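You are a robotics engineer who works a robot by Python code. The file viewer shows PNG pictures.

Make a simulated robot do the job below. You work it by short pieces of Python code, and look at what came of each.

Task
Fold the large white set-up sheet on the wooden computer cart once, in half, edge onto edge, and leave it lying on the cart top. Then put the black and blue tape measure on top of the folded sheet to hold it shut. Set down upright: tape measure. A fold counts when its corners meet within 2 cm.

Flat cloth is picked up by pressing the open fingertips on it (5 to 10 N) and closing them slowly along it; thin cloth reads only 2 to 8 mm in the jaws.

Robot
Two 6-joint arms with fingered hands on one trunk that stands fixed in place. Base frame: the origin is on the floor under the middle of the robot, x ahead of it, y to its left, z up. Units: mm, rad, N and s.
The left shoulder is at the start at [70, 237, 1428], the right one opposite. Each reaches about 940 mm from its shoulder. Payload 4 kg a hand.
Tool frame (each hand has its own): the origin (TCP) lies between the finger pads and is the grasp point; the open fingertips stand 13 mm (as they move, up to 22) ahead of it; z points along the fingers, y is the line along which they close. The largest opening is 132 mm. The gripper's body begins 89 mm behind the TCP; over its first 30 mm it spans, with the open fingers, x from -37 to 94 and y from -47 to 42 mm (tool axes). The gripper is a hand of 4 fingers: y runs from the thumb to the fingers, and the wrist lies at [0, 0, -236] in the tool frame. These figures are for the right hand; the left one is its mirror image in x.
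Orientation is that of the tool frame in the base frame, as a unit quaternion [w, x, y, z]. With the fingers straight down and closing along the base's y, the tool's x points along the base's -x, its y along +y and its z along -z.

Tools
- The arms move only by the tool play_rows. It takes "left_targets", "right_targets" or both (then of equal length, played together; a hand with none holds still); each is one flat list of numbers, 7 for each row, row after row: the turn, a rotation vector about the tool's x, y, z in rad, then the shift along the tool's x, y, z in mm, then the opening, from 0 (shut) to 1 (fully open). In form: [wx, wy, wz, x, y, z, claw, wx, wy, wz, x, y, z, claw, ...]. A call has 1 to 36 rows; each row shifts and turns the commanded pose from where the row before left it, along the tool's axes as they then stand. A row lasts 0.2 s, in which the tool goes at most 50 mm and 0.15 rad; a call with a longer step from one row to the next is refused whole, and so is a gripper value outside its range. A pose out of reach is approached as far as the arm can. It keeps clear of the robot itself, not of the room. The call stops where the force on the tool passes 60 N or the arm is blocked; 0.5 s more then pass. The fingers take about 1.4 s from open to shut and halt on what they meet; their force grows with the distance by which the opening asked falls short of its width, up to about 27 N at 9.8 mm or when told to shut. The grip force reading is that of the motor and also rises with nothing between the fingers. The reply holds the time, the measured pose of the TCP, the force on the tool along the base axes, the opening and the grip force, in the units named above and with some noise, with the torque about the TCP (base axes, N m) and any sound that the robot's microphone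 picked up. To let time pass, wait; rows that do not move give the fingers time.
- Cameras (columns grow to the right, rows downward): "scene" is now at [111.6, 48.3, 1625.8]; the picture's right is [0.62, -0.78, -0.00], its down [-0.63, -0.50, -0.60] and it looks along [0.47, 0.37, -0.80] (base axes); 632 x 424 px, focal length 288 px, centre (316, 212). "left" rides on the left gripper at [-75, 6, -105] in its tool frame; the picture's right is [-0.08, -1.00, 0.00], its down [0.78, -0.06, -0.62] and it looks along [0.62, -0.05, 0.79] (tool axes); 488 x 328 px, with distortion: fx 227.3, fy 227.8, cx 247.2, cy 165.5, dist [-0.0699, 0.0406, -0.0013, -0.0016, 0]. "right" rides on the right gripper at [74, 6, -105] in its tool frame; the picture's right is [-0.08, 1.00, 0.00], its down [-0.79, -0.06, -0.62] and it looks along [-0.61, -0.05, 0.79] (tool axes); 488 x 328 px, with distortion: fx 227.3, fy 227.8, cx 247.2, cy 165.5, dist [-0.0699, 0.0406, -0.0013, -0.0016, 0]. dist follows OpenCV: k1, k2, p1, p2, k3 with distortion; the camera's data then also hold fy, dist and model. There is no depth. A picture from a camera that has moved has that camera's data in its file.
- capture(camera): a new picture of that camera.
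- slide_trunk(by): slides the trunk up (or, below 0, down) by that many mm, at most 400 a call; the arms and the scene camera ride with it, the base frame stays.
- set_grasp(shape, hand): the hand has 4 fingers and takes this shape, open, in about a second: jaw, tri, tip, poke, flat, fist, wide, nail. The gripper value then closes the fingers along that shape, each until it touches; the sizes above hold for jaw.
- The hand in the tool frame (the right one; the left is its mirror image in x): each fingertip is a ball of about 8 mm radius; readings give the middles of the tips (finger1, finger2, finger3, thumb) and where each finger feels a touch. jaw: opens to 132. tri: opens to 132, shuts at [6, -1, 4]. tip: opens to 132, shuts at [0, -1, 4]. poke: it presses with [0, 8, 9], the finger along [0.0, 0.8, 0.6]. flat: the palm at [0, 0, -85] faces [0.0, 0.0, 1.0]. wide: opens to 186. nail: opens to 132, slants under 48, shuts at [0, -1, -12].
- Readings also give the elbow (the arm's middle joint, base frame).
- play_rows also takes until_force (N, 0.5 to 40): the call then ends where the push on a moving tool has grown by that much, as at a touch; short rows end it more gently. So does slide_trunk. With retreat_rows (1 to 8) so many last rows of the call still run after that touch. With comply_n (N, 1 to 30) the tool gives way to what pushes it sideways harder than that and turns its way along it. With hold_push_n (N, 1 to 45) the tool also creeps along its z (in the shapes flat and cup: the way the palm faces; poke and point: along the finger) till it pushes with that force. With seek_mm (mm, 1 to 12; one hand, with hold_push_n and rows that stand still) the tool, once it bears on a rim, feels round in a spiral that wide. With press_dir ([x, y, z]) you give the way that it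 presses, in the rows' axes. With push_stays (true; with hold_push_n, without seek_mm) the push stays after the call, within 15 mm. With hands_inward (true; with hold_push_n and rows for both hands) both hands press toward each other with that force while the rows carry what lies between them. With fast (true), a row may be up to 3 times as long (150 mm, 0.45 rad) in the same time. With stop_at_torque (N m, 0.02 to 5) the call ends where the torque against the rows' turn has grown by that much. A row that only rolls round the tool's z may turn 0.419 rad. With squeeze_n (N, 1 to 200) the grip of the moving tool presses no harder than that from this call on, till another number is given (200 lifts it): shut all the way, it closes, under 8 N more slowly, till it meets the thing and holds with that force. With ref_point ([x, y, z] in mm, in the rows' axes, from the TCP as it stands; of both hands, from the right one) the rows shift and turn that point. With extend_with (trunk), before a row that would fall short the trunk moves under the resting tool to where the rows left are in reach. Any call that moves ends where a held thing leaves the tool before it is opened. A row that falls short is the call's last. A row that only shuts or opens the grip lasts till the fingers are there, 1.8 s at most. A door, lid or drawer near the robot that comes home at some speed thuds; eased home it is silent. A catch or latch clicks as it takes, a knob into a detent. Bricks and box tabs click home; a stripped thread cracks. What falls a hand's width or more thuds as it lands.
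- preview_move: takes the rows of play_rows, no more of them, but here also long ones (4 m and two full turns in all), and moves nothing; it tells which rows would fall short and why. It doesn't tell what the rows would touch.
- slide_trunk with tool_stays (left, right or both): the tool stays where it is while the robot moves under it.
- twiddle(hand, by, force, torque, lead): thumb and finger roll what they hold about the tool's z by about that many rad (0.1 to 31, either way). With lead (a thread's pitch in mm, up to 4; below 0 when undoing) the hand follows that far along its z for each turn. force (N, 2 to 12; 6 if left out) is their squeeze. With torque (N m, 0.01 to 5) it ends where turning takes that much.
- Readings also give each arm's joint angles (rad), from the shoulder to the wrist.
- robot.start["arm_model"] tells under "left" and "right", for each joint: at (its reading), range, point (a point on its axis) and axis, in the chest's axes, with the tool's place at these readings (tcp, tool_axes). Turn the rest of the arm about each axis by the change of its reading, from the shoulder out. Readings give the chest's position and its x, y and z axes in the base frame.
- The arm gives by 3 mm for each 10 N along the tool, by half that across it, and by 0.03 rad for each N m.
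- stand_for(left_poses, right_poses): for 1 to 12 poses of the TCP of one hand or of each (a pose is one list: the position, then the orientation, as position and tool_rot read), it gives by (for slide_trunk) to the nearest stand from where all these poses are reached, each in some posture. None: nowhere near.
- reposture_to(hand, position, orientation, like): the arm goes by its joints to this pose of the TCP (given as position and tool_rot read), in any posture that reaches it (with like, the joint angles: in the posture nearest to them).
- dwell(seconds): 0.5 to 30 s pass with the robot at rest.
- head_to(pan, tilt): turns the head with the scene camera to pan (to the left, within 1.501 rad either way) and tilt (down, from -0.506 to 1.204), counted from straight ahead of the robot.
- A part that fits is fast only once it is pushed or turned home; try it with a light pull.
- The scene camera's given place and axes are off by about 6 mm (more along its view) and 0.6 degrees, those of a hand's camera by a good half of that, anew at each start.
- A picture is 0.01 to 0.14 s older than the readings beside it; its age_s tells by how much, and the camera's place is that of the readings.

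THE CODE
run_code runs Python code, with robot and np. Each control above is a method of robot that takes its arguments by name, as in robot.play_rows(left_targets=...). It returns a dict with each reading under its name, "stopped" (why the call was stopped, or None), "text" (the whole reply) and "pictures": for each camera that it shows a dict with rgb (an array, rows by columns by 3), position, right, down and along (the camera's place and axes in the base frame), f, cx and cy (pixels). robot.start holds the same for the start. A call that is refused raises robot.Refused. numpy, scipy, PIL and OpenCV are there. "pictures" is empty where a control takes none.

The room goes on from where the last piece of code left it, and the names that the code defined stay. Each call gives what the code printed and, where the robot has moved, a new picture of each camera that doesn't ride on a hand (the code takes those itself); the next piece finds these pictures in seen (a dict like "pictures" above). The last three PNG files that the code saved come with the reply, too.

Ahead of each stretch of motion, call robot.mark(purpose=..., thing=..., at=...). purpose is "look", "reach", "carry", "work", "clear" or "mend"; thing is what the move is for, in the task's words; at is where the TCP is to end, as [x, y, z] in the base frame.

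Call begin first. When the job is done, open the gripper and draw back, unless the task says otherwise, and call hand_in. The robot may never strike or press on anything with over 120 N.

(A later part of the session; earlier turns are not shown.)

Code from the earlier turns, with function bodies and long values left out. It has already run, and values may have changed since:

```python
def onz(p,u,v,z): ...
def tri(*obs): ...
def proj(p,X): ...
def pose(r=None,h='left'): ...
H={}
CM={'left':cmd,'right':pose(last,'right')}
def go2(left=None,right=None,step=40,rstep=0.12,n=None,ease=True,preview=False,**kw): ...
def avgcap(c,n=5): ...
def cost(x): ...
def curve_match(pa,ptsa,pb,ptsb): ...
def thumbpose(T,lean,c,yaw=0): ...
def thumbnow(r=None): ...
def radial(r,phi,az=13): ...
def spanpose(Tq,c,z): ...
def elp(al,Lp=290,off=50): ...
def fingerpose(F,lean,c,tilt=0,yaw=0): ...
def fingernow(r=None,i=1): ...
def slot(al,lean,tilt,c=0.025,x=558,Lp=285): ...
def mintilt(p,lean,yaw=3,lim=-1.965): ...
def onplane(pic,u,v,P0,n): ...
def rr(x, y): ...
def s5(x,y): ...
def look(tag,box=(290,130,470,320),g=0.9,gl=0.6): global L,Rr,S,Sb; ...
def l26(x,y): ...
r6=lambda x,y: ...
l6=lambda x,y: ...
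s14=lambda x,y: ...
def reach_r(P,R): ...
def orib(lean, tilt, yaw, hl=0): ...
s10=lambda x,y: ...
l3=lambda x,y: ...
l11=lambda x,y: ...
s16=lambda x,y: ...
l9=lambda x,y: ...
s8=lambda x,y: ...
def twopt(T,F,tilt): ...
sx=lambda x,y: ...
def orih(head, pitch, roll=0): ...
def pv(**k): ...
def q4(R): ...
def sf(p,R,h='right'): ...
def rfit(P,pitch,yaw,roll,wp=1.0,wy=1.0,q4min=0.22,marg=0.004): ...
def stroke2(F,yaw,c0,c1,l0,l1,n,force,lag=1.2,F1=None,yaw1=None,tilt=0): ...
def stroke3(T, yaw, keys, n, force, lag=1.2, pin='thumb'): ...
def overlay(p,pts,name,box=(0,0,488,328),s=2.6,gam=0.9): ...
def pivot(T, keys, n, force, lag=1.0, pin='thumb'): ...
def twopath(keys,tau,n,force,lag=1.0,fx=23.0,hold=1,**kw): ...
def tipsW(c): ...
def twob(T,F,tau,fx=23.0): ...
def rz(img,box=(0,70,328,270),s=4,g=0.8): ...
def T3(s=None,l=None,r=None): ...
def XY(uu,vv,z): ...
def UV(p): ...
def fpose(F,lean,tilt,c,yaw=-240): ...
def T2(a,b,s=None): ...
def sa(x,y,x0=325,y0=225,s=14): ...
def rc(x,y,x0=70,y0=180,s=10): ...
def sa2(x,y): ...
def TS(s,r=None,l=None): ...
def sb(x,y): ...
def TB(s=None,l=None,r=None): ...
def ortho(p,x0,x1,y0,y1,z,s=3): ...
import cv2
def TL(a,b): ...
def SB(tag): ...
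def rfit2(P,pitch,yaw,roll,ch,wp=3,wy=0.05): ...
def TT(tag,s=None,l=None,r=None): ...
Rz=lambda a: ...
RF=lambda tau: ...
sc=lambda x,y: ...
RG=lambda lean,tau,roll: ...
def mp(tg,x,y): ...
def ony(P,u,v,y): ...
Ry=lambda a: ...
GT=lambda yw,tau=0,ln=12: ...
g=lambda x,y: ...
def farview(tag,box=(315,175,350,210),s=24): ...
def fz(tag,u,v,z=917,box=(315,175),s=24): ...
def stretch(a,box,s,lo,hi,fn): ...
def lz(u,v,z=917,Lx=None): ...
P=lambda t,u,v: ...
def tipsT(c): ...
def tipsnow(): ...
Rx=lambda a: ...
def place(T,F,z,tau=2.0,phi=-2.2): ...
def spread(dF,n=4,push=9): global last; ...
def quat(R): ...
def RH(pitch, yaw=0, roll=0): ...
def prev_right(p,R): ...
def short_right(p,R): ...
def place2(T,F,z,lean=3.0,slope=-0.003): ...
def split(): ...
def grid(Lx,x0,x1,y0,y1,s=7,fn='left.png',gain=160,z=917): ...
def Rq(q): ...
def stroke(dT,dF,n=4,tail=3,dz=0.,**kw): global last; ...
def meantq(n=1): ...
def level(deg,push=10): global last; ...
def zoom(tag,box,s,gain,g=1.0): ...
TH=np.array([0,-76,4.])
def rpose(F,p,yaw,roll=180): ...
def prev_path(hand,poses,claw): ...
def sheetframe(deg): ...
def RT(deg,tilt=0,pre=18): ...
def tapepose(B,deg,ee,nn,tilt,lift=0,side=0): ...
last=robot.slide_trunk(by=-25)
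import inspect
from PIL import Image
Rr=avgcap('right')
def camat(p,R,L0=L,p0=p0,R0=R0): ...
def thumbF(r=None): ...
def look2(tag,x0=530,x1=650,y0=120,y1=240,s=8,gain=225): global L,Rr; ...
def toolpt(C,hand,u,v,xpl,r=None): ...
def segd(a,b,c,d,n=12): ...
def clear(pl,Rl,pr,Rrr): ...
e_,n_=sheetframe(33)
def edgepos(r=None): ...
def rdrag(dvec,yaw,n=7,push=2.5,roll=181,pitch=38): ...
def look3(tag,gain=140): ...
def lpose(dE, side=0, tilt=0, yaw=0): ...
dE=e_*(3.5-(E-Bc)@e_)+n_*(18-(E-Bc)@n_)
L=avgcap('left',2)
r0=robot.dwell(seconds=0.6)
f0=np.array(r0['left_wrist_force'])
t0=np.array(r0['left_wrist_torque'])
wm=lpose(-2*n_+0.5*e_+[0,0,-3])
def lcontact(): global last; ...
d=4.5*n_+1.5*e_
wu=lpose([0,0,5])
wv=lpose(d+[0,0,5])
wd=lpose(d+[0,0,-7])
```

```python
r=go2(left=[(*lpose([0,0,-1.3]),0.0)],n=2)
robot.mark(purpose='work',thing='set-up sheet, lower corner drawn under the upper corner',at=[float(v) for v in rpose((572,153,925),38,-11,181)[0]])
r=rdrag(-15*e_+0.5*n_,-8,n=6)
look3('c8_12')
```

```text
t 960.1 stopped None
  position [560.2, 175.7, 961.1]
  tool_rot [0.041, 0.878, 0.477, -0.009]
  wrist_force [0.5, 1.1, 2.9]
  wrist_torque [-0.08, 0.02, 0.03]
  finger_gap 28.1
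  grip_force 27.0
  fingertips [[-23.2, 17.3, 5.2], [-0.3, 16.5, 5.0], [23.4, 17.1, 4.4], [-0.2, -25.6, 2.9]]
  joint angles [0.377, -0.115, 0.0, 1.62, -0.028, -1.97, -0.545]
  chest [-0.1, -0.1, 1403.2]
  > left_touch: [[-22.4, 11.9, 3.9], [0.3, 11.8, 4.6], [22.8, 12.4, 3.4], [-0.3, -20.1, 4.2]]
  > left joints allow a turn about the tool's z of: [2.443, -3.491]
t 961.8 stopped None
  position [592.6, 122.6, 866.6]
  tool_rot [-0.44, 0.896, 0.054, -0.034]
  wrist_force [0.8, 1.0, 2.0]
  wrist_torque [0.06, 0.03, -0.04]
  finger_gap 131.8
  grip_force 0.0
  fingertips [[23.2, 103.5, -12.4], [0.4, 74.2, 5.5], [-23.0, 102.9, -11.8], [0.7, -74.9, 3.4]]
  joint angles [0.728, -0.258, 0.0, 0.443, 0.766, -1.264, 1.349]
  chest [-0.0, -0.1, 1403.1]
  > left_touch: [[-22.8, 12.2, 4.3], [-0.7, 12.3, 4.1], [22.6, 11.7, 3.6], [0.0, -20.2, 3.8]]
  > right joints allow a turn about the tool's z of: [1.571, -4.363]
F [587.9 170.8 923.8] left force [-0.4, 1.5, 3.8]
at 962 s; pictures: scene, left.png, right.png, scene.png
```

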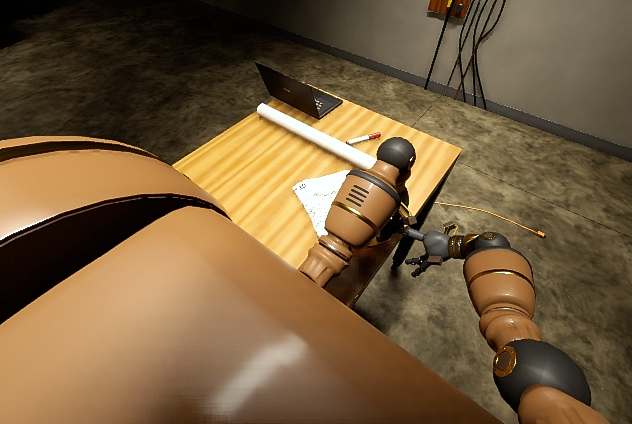

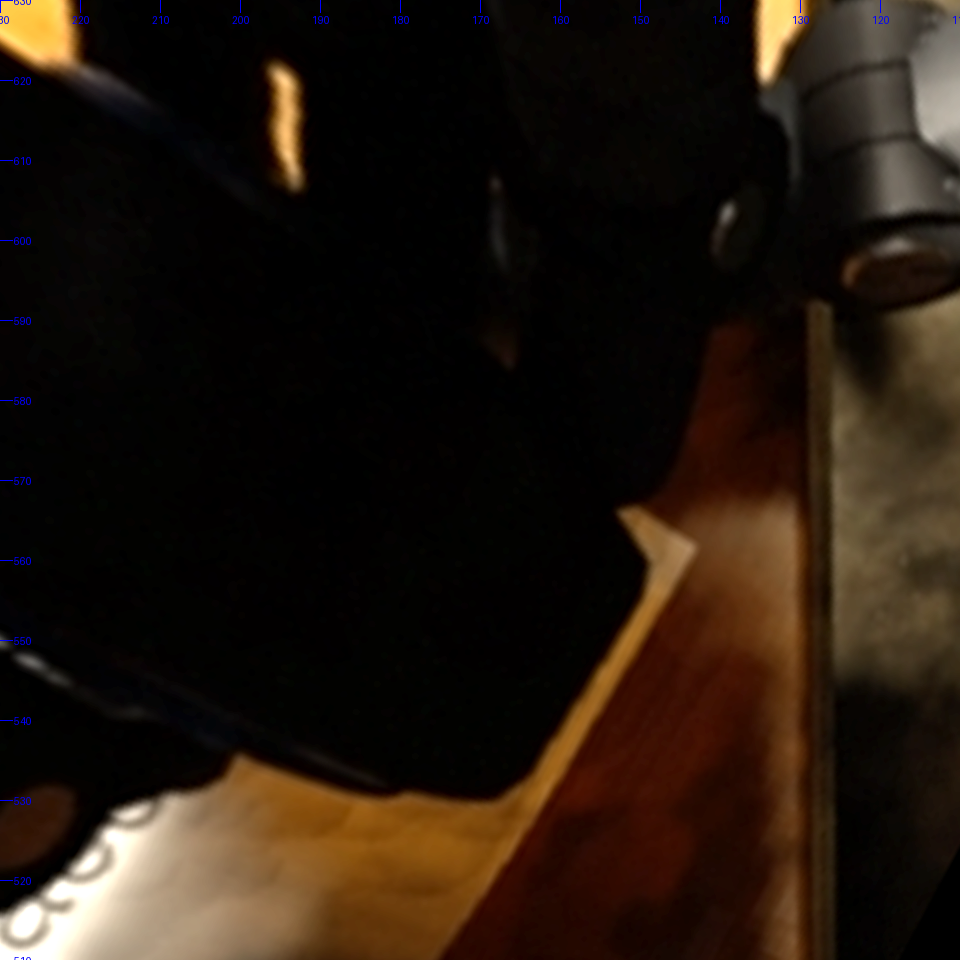

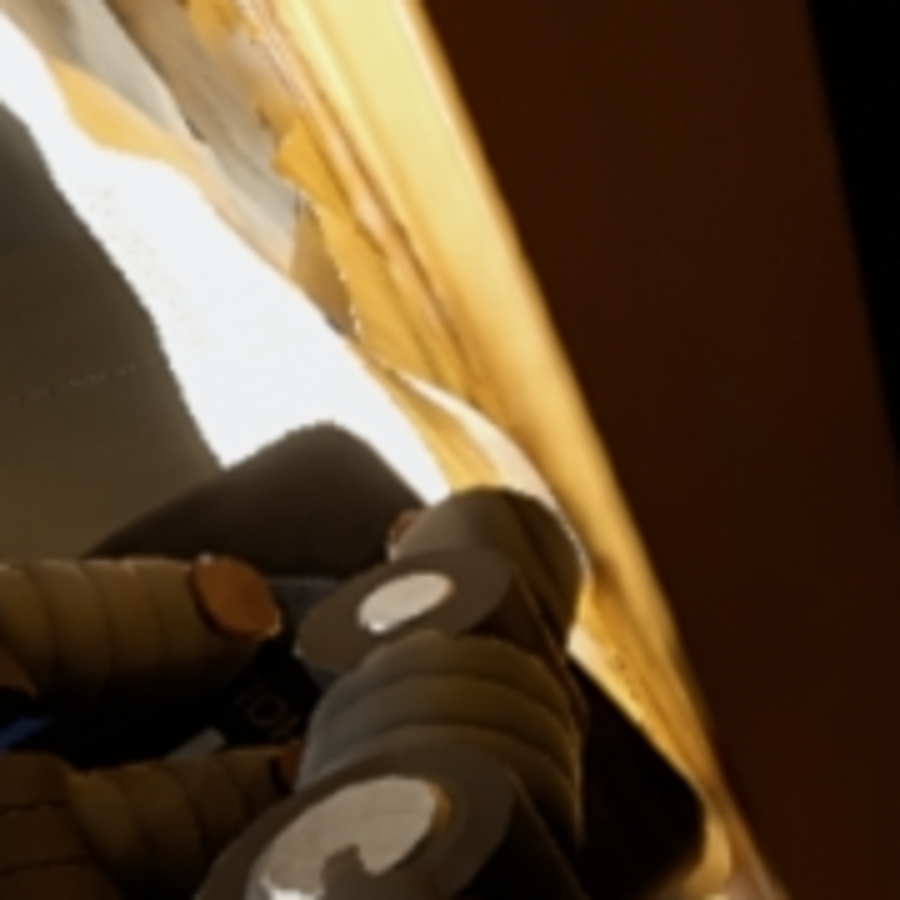

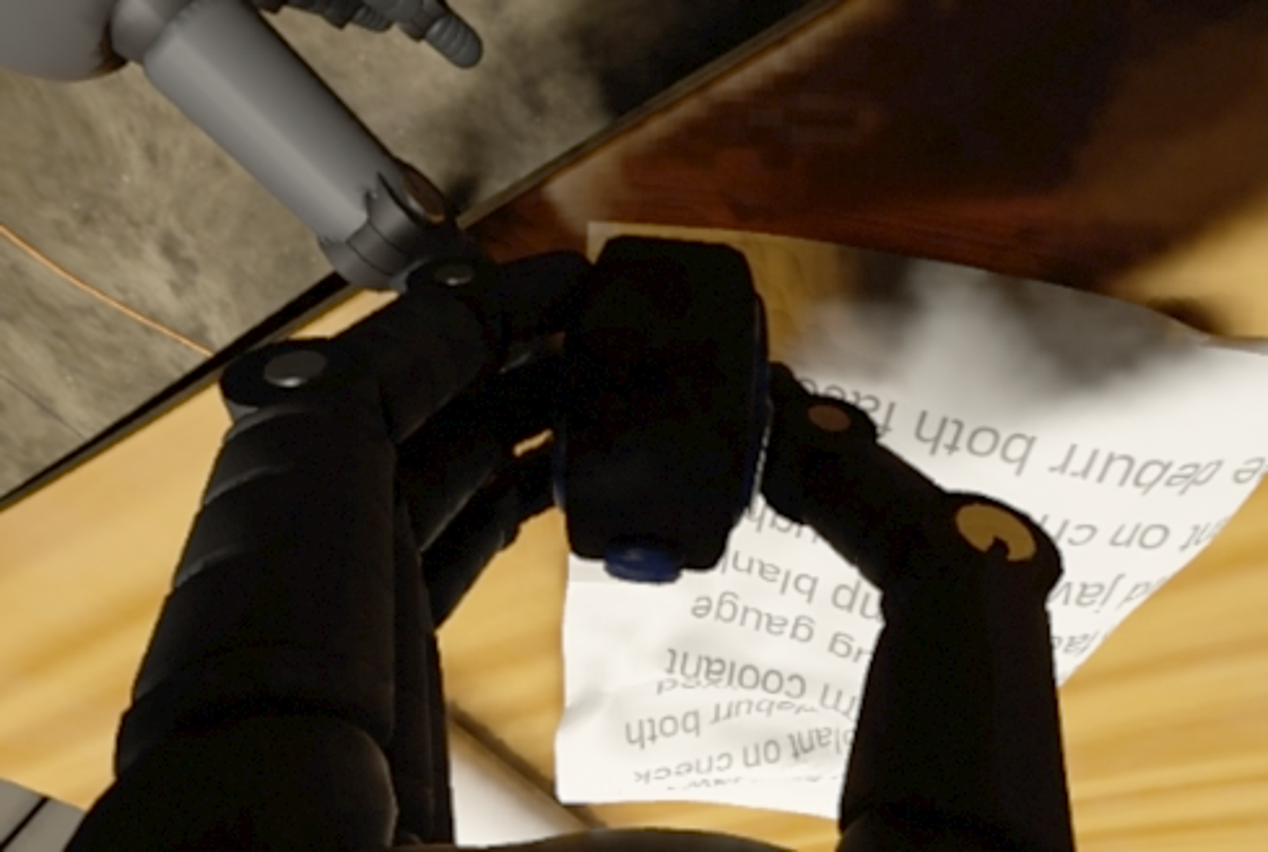

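```python
r=rdrag(-14*e_+2.5*n_,-10,n=6)
look3('c8_13')
```

```text
t 963.6 stopped None
  position [585.0, 113.2, 866.8]
  tool_rot [-0.436, 0.896, 0.068, -0.042]
  wrist_force [3.4, 0.1, 2.3]
  wrist_torque [0.12, 0.17, -0.17]
  finger_gap 131.9
  grip_force 0.0
  fingertips [[23.2, 103.5, -12.4], [0.4, 74.2, 5.5], [-23.0, 102.9, -11.8], [-0.3, -75.9, 4.2]]
  joint angles [0.684, -0.251, 0.0, 0.531, 0.74, -1.323, 1.358]
  chest [-0.1, -0.1, 1403.2]
  > left_touch: [[-22.9, 11.8, 4.2], [-0.2, 11.9, 4.0], [23.2, 12.1, 4.8], [-0.2, -20.1, 3.5]]
  > right_touch: [-, -, -, [-4.0, -79.9, 10.5]]
  > right joints allow a turn about the tool's z of: [1.571, -4.363]
F [577.7 162.7 924. ] left force [-0.9, 0.1, 3.0]
at 964 s; pictures: scene, left.png, right.png, scene.png
```

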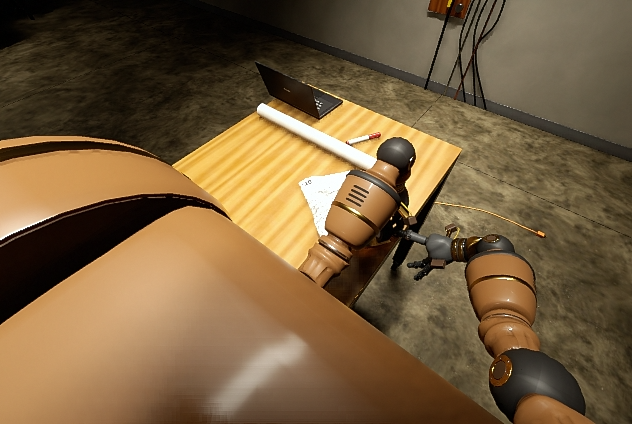

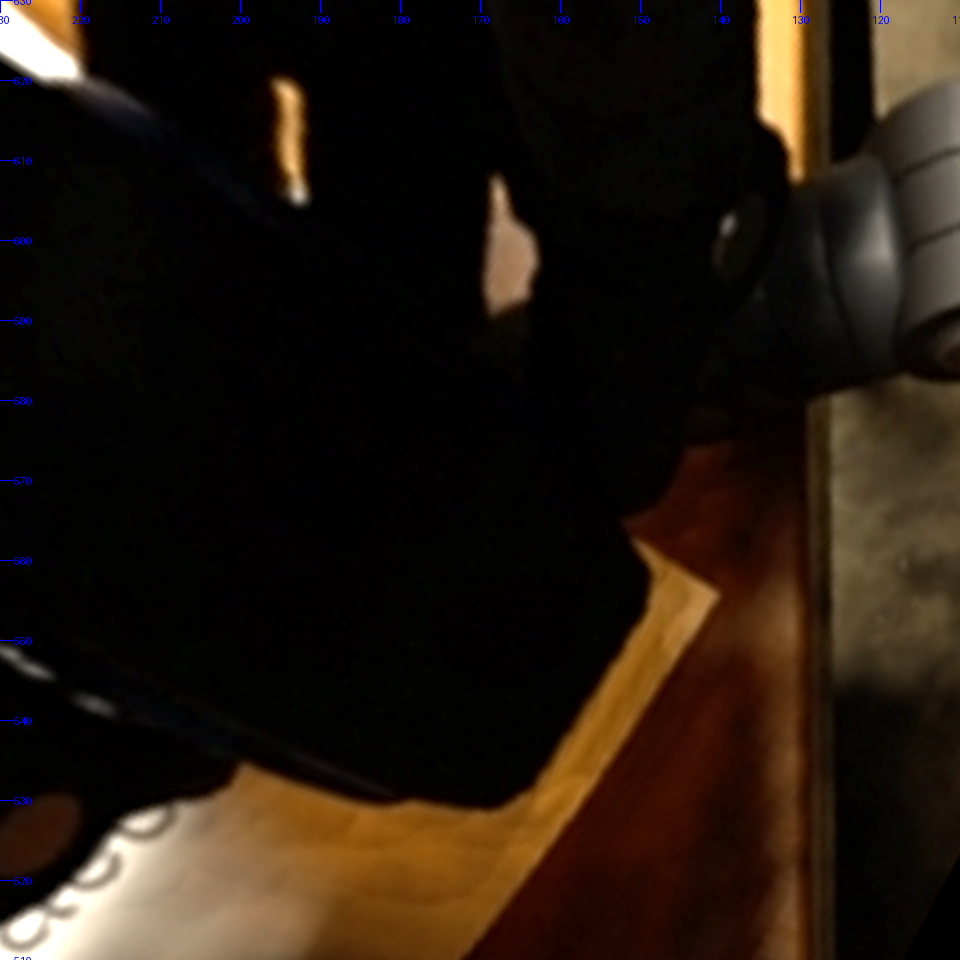

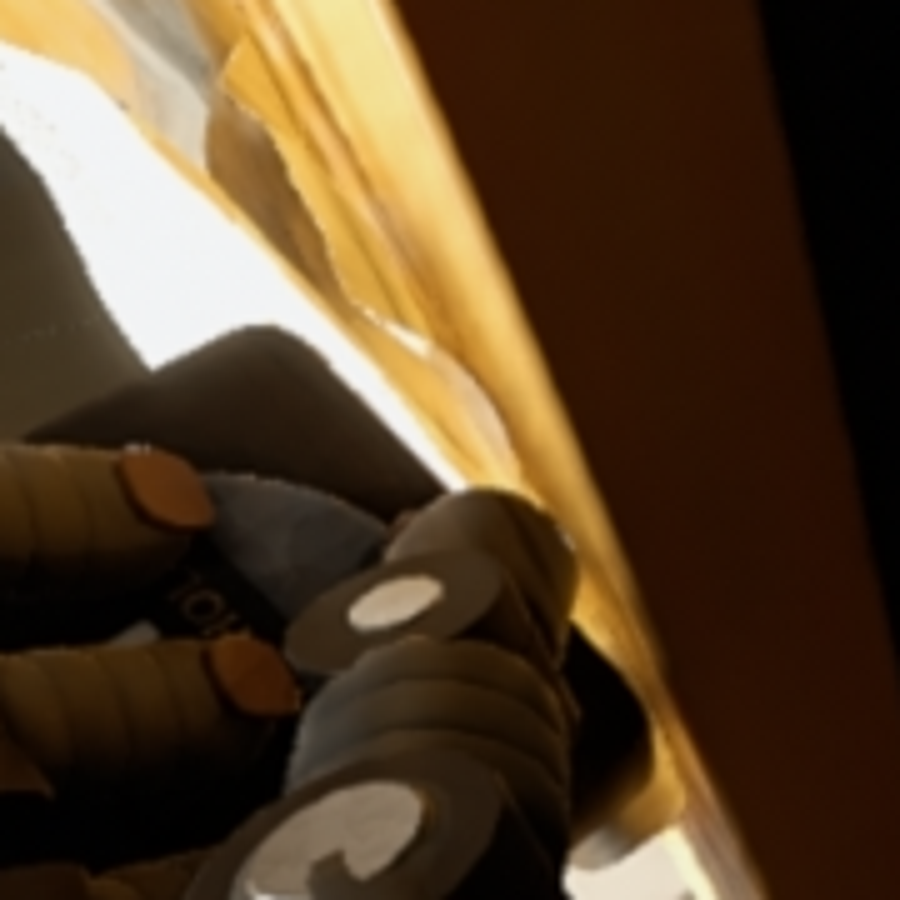

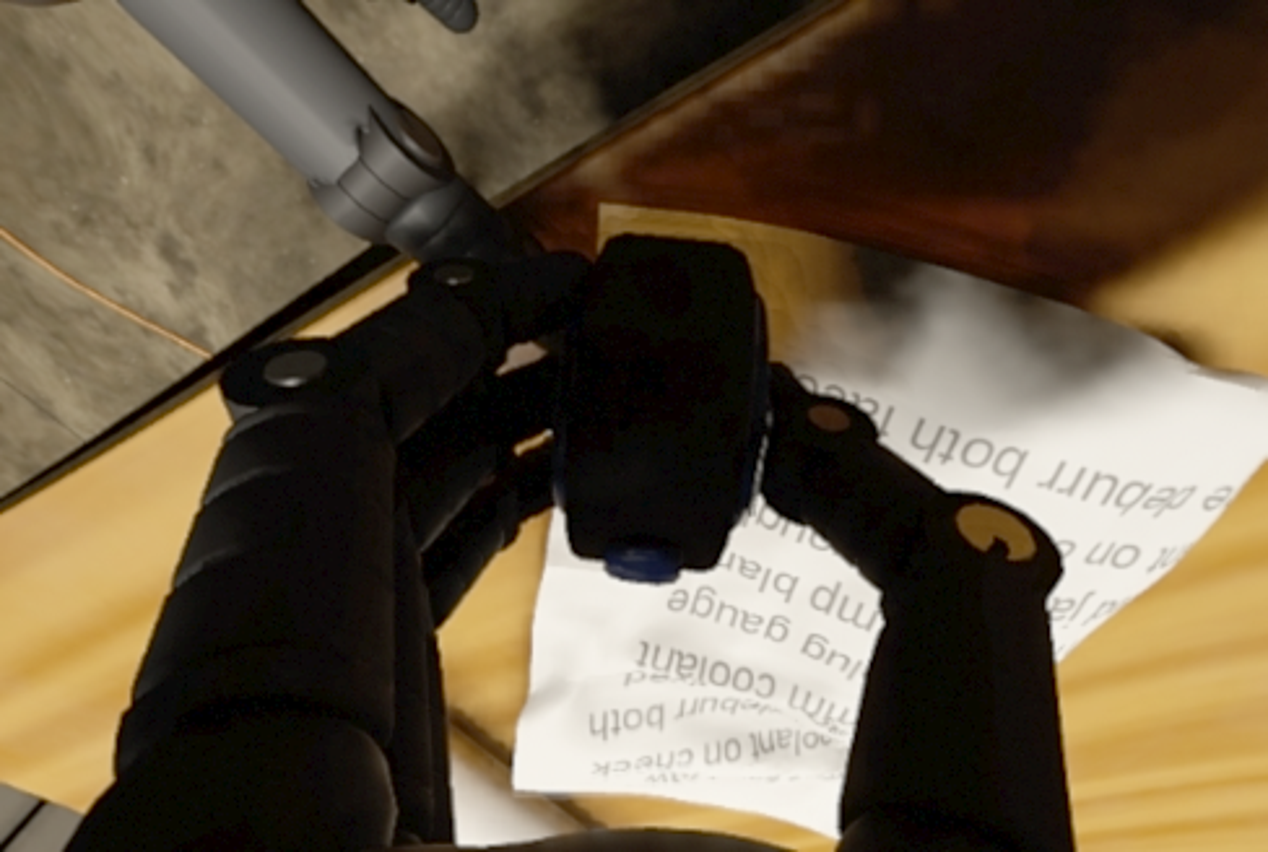

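```python
a=np.hstack([H[k]['rgb'][85:185,80:160] for k in ('c8_11r','c8_12r','c8_13r')])
Image.fromarray(a).resize((240*6,100*6),Image.BICUBIC).save('right.png')
a=np.hstack([H[k]['rgb'][85:185,80:160] for k in ('c8_4r','c8_7r','c8_8r')])
Image.fromarray(a).resize((240*6,100*6),Image.BICUBIC).save('scene.png')
a=np.clip(255*(L['rgb'][60:190,160:300]/255.)**0.4,0,255).astype(np.uint8)
Image.fromarray(a).resize((140*7,130*7),Image.BICUBIC).save('left.png')
```

```text
at 964 s; pictures: right.png, scene.png, left.png
```

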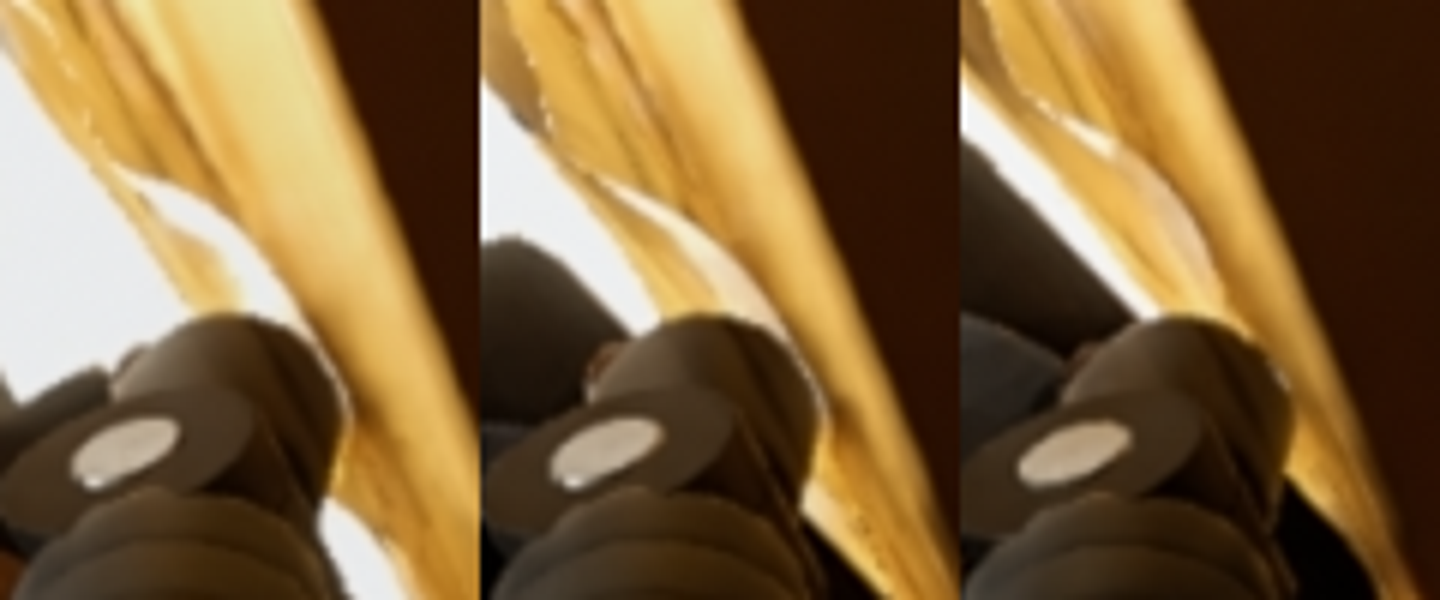

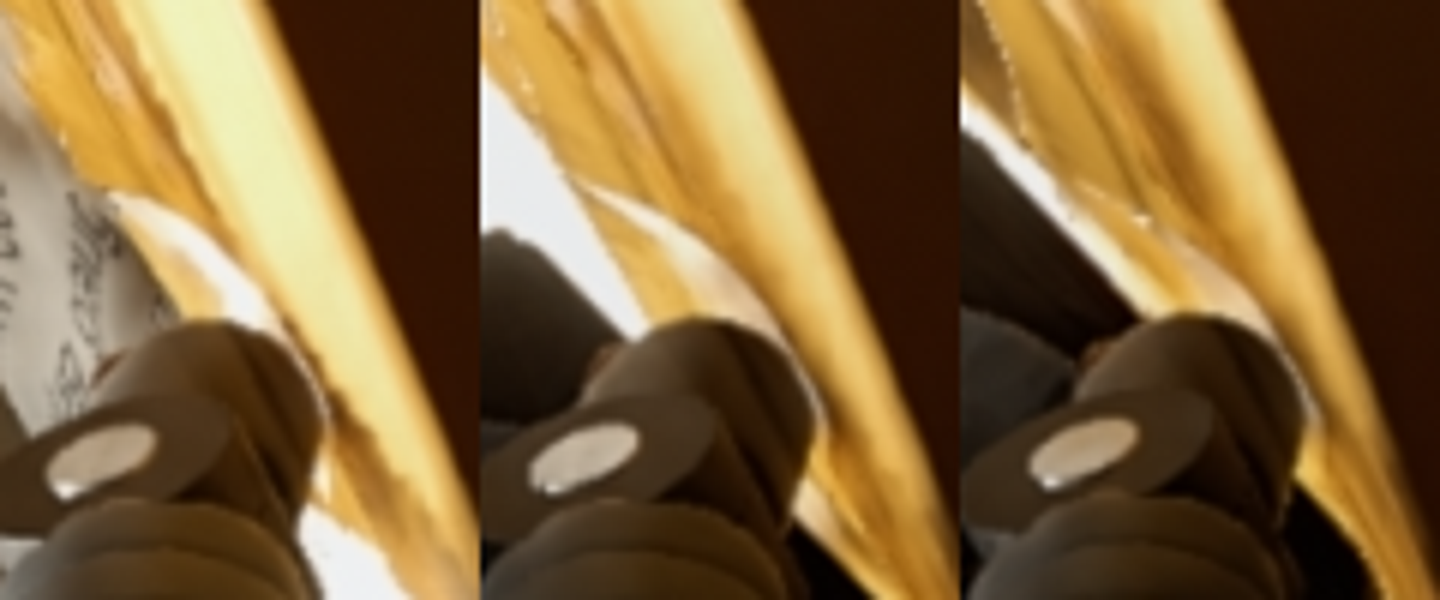

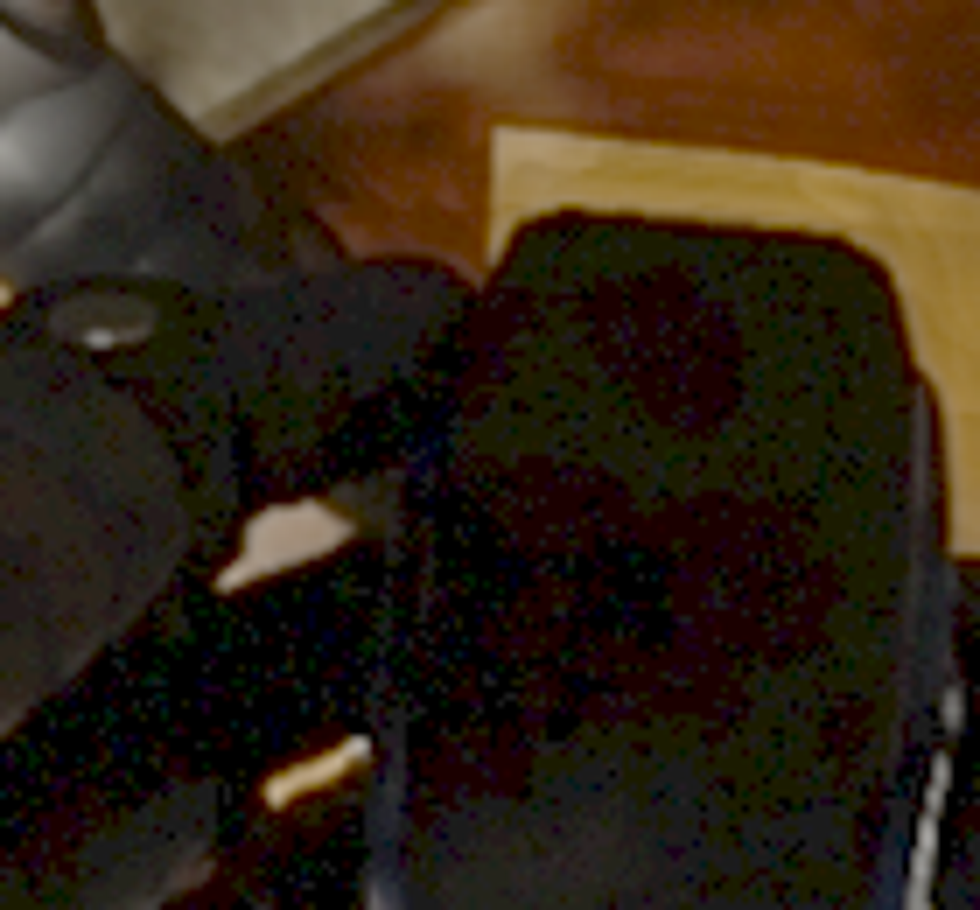

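```python
robot.mark(purpose='mend',thing='set-up sheet, lower corner',at=[float(v) for v in rpose((592,172,934),38,-7.5,181)[0]])
CM['right']=pose(last,'right')
F=CM['right'][0]+CM['right'][1]@TH;print(F)
w0=rpose(F+[3,-2,9],38,-10,181);w1=rpose((593,170,936),38,-7.5,181)
r=go2(right=[(*w0,1.0),(*w1,1.0)],step=6)
B0=(556,140)
wa=lpose([0,0,22]+4*n_);wb=tapepose(B0,33,40,25,12,38,-3);wc=tapepose(B0,33,82,22,8,40,-7)
txt=prev_path('left',[wa,wb,wc],0.0);print(txt)
if 'every row' in txt:
    r=go2(left=[(*wa,0.0),(*wb,0.0),(*wc,0.0)],step=20)
    look2('c8_14')
    Image.fromarray(L['rgb']).resize((int(488*2.6),int(328*2.6)),Image.BICUBIC).save('scene.png')
    print(thumbF())
```

```text
[577.98 162.69 924.19]
t 966.0 stopped None
  position [597.8, 118.5, 877.6]
  tool_rot [-0.435, 0.898, 0.053, -0.034]
  wrist_force [-0.4, 1.0, 0.1]
  wrist_torque [-0.03, -0.03, -0.03]
  finger_gap 130.9
  grip_force 0.0
  fingertips [[23.2, 103.5, -12.4], [0.4, 74.2, 5.5], [-23.0, 102.9, -11.8], [-0.5, -75.1, 4.4]]
  joint angles [0.702, -0.26, 0.0, 0.532, 0.735, -1.304, 1.398]
  chest [-0.3, -0.2, 1403.1]
  > left_touch: [[-23.1, 12.5, 3.4], [0.2, 12.2, 5.7], [23.0, 12.5, 3.8], [0.4, -19.6, 3.6]]
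  > right joints allow a turn about the tool's z of: [1.571, -4.363]
left hand would fall short: row 1 (row 1: joint 5 at its end (1 is at the shoulder); short by 4.0 mm and 0.0 rad; another posture of the arm reaches the last pose; with extend_with the robot looks for a place from which the rows are in reach)
at 966 s; pictures: scene
```

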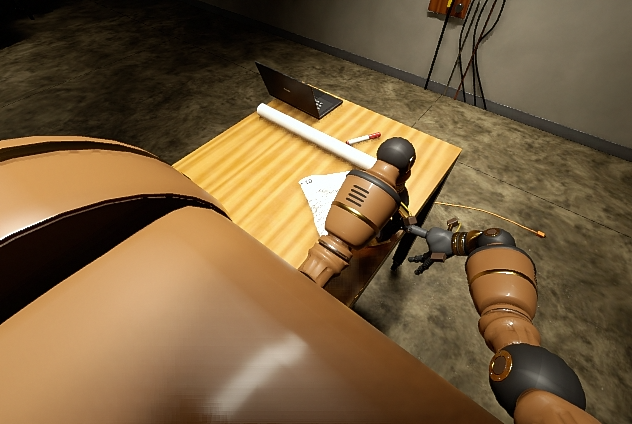

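```python
look3('c8_14');print(thumbF(),last['left_wrist_force'])
```

```text
[591.9  168.11 933.85] [-1.3, 1.2, 2.1]
at 966 s; pictures: left.png, right.png, scene.png
```

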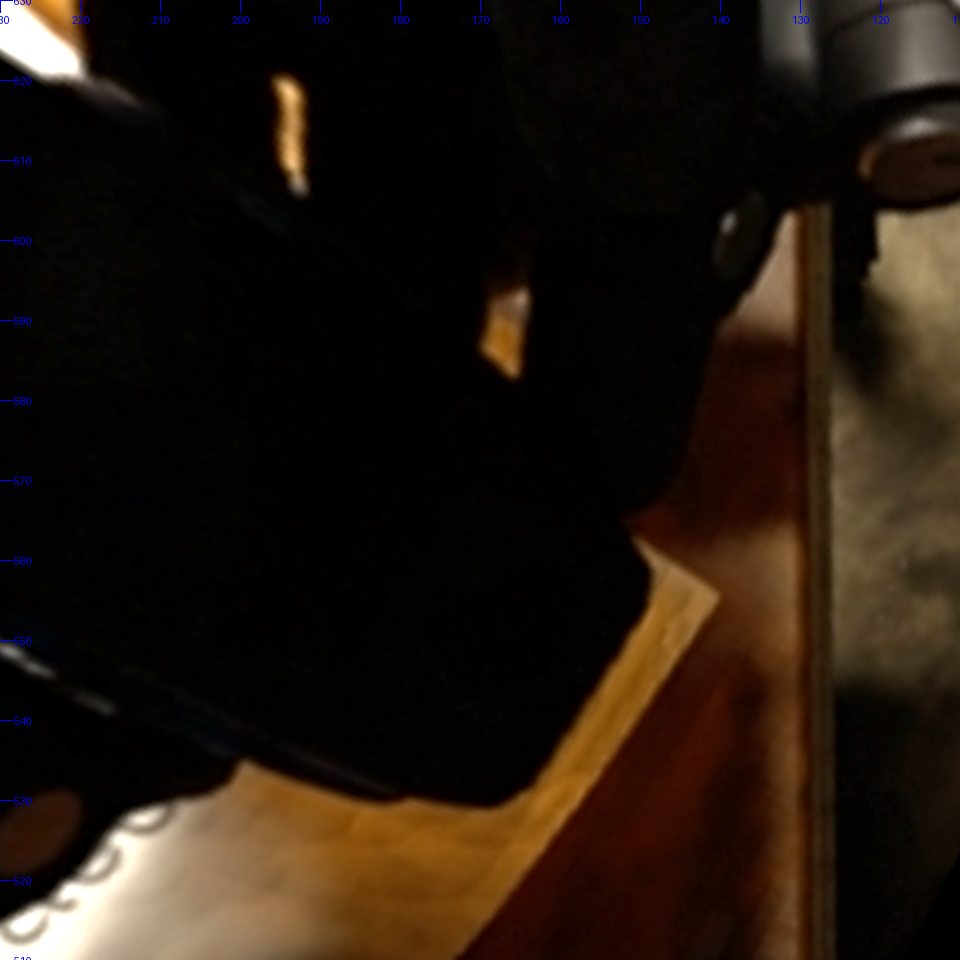

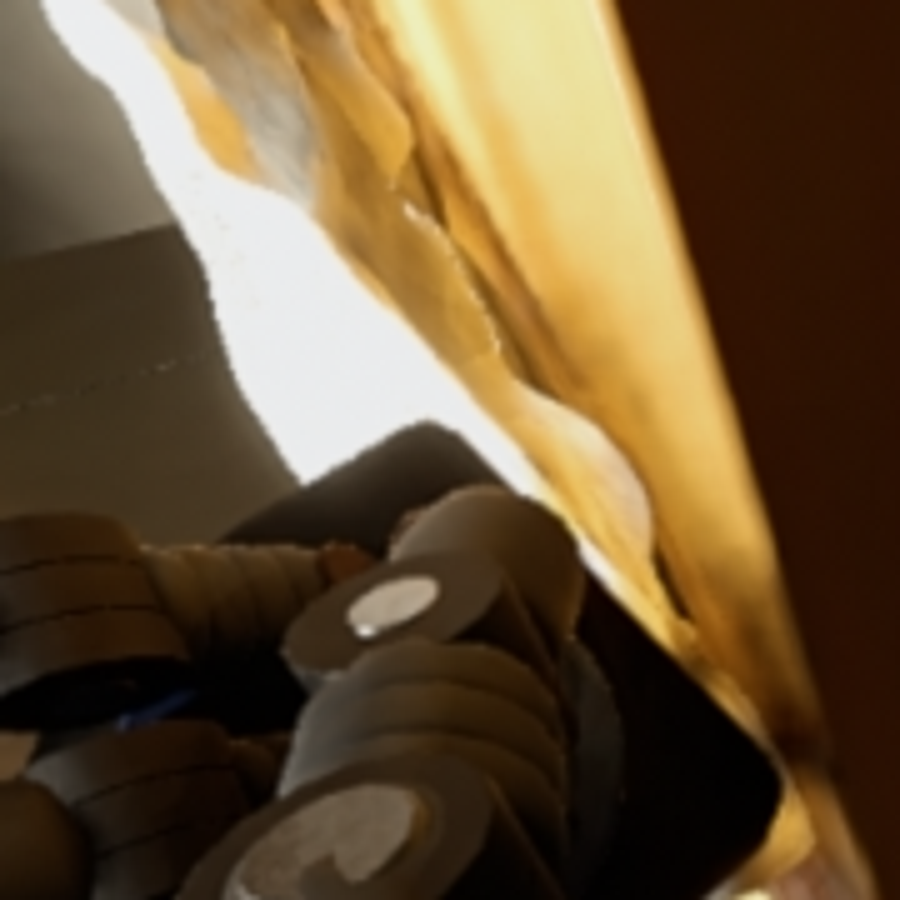

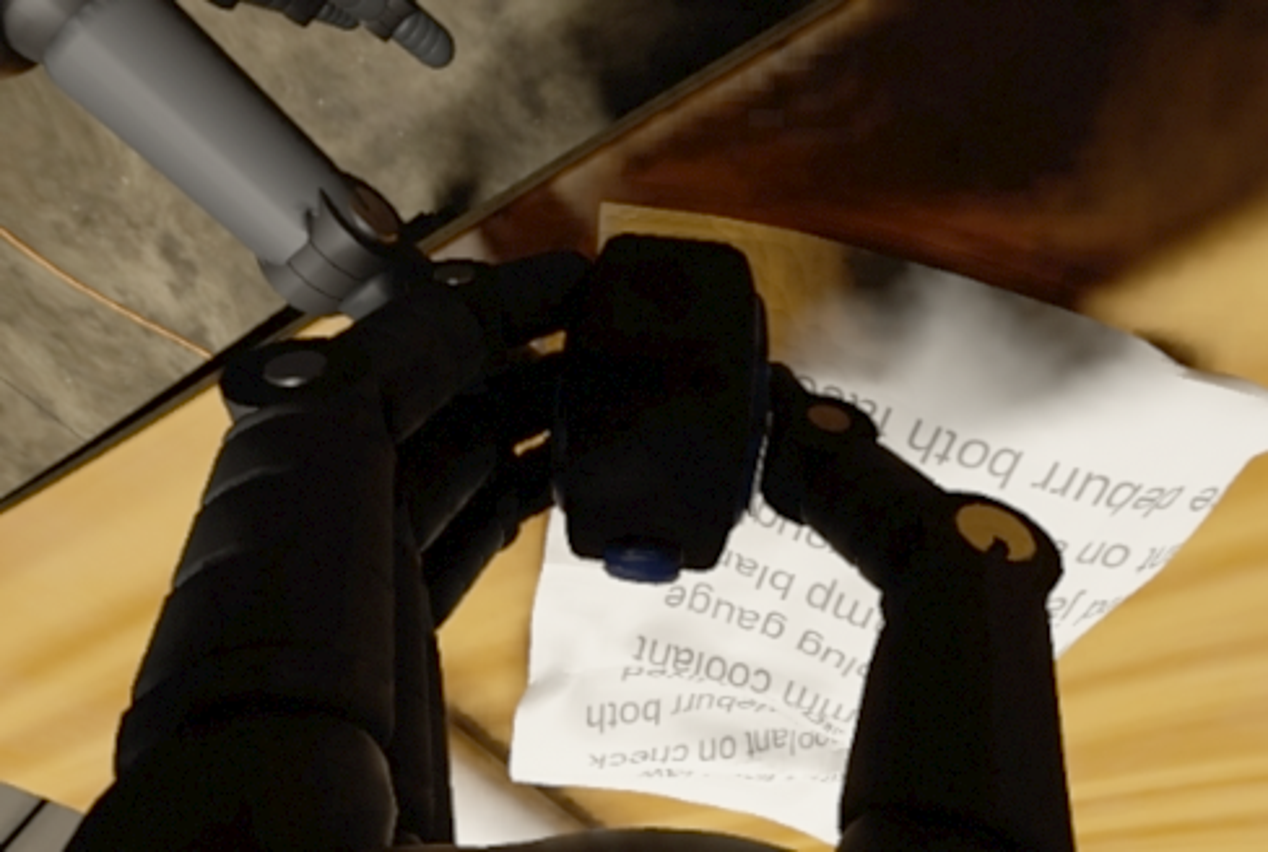

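```python
a=Rr['rgb'][110:215,120:200]
Image.fromarray(a).resize((80*10,105*10),Image.BICUBIC).save('right.png')
for z in (915,916,917,919):
    print(z,onz(Rr,20+690/5-.5,40+632/5-.5,z).round(1),onz(H['c8_13r'],20+570/5-.5,40+550/5-.5,z).round(1))
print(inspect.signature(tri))
print(Rr['position'],H['c8_13r']['position'])
print(proj(Rr,[(556,140,916),(581,160,916),(590,165,916),(598,168,916)]))
```

```text
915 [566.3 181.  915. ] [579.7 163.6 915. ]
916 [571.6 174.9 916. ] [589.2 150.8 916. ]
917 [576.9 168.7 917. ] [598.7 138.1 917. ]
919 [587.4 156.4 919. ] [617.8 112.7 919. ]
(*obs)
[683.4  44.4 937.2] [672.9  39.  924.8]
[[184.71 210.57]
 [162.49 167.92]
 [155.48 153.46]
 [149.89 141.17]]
at 966 s; pictures: right.png
```

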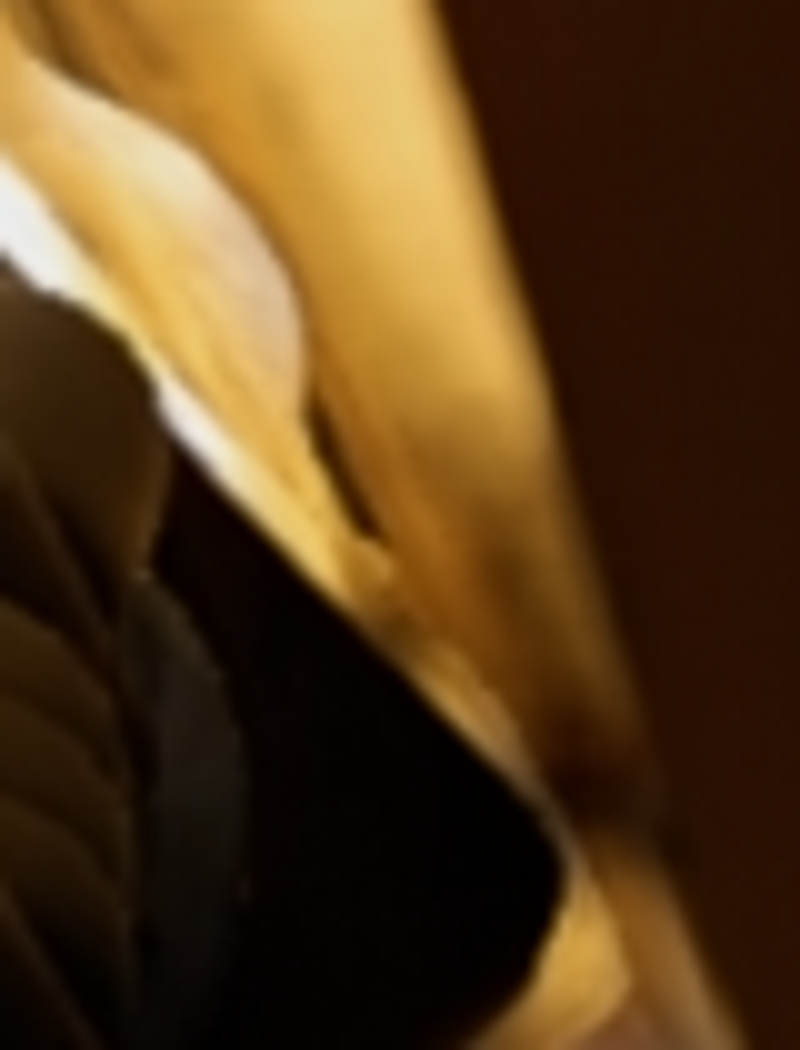

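```python
last=robot.dwell(seconds=4);print(last['left_wrist_force'],last['left_wrist_torque'],last['right_wrist_force'],last['right_wrist_torque'])
L0_,R0_=L,Rr
look3('c8_15')
def flow(a,b,box):
    x0,y0,x1,y1=box
    g=lambda im:cv2.cvtColor(im['rgb'][y0:y1,x0:x1],cv2.COLOR_RGB2GRAY).astype(np.float32)
    return np.round(cv2.phaseCorrelate(g(a),g(b))[0],2)
print(flow(L0_,L,(340,150,420,190)),flow(L0_,L,(220,235,320,300)),flow(R0_,Rr,(100,70,160,130)),flow(L0_,L,(215,65,290,92)))
```

```text
[-0.3, -0.1, 2.0] [-0.13, 0.03, 0.0] [-0.7, 0.0, -0.6] [0.01, 0.0, 0.01]
[ 0.15 -0.02] [ 0.05 -0.05] [-0.57  0.35] [0.55 0.33]
at 970 s; pictures: scene, left.png, right.png, scene.png
```

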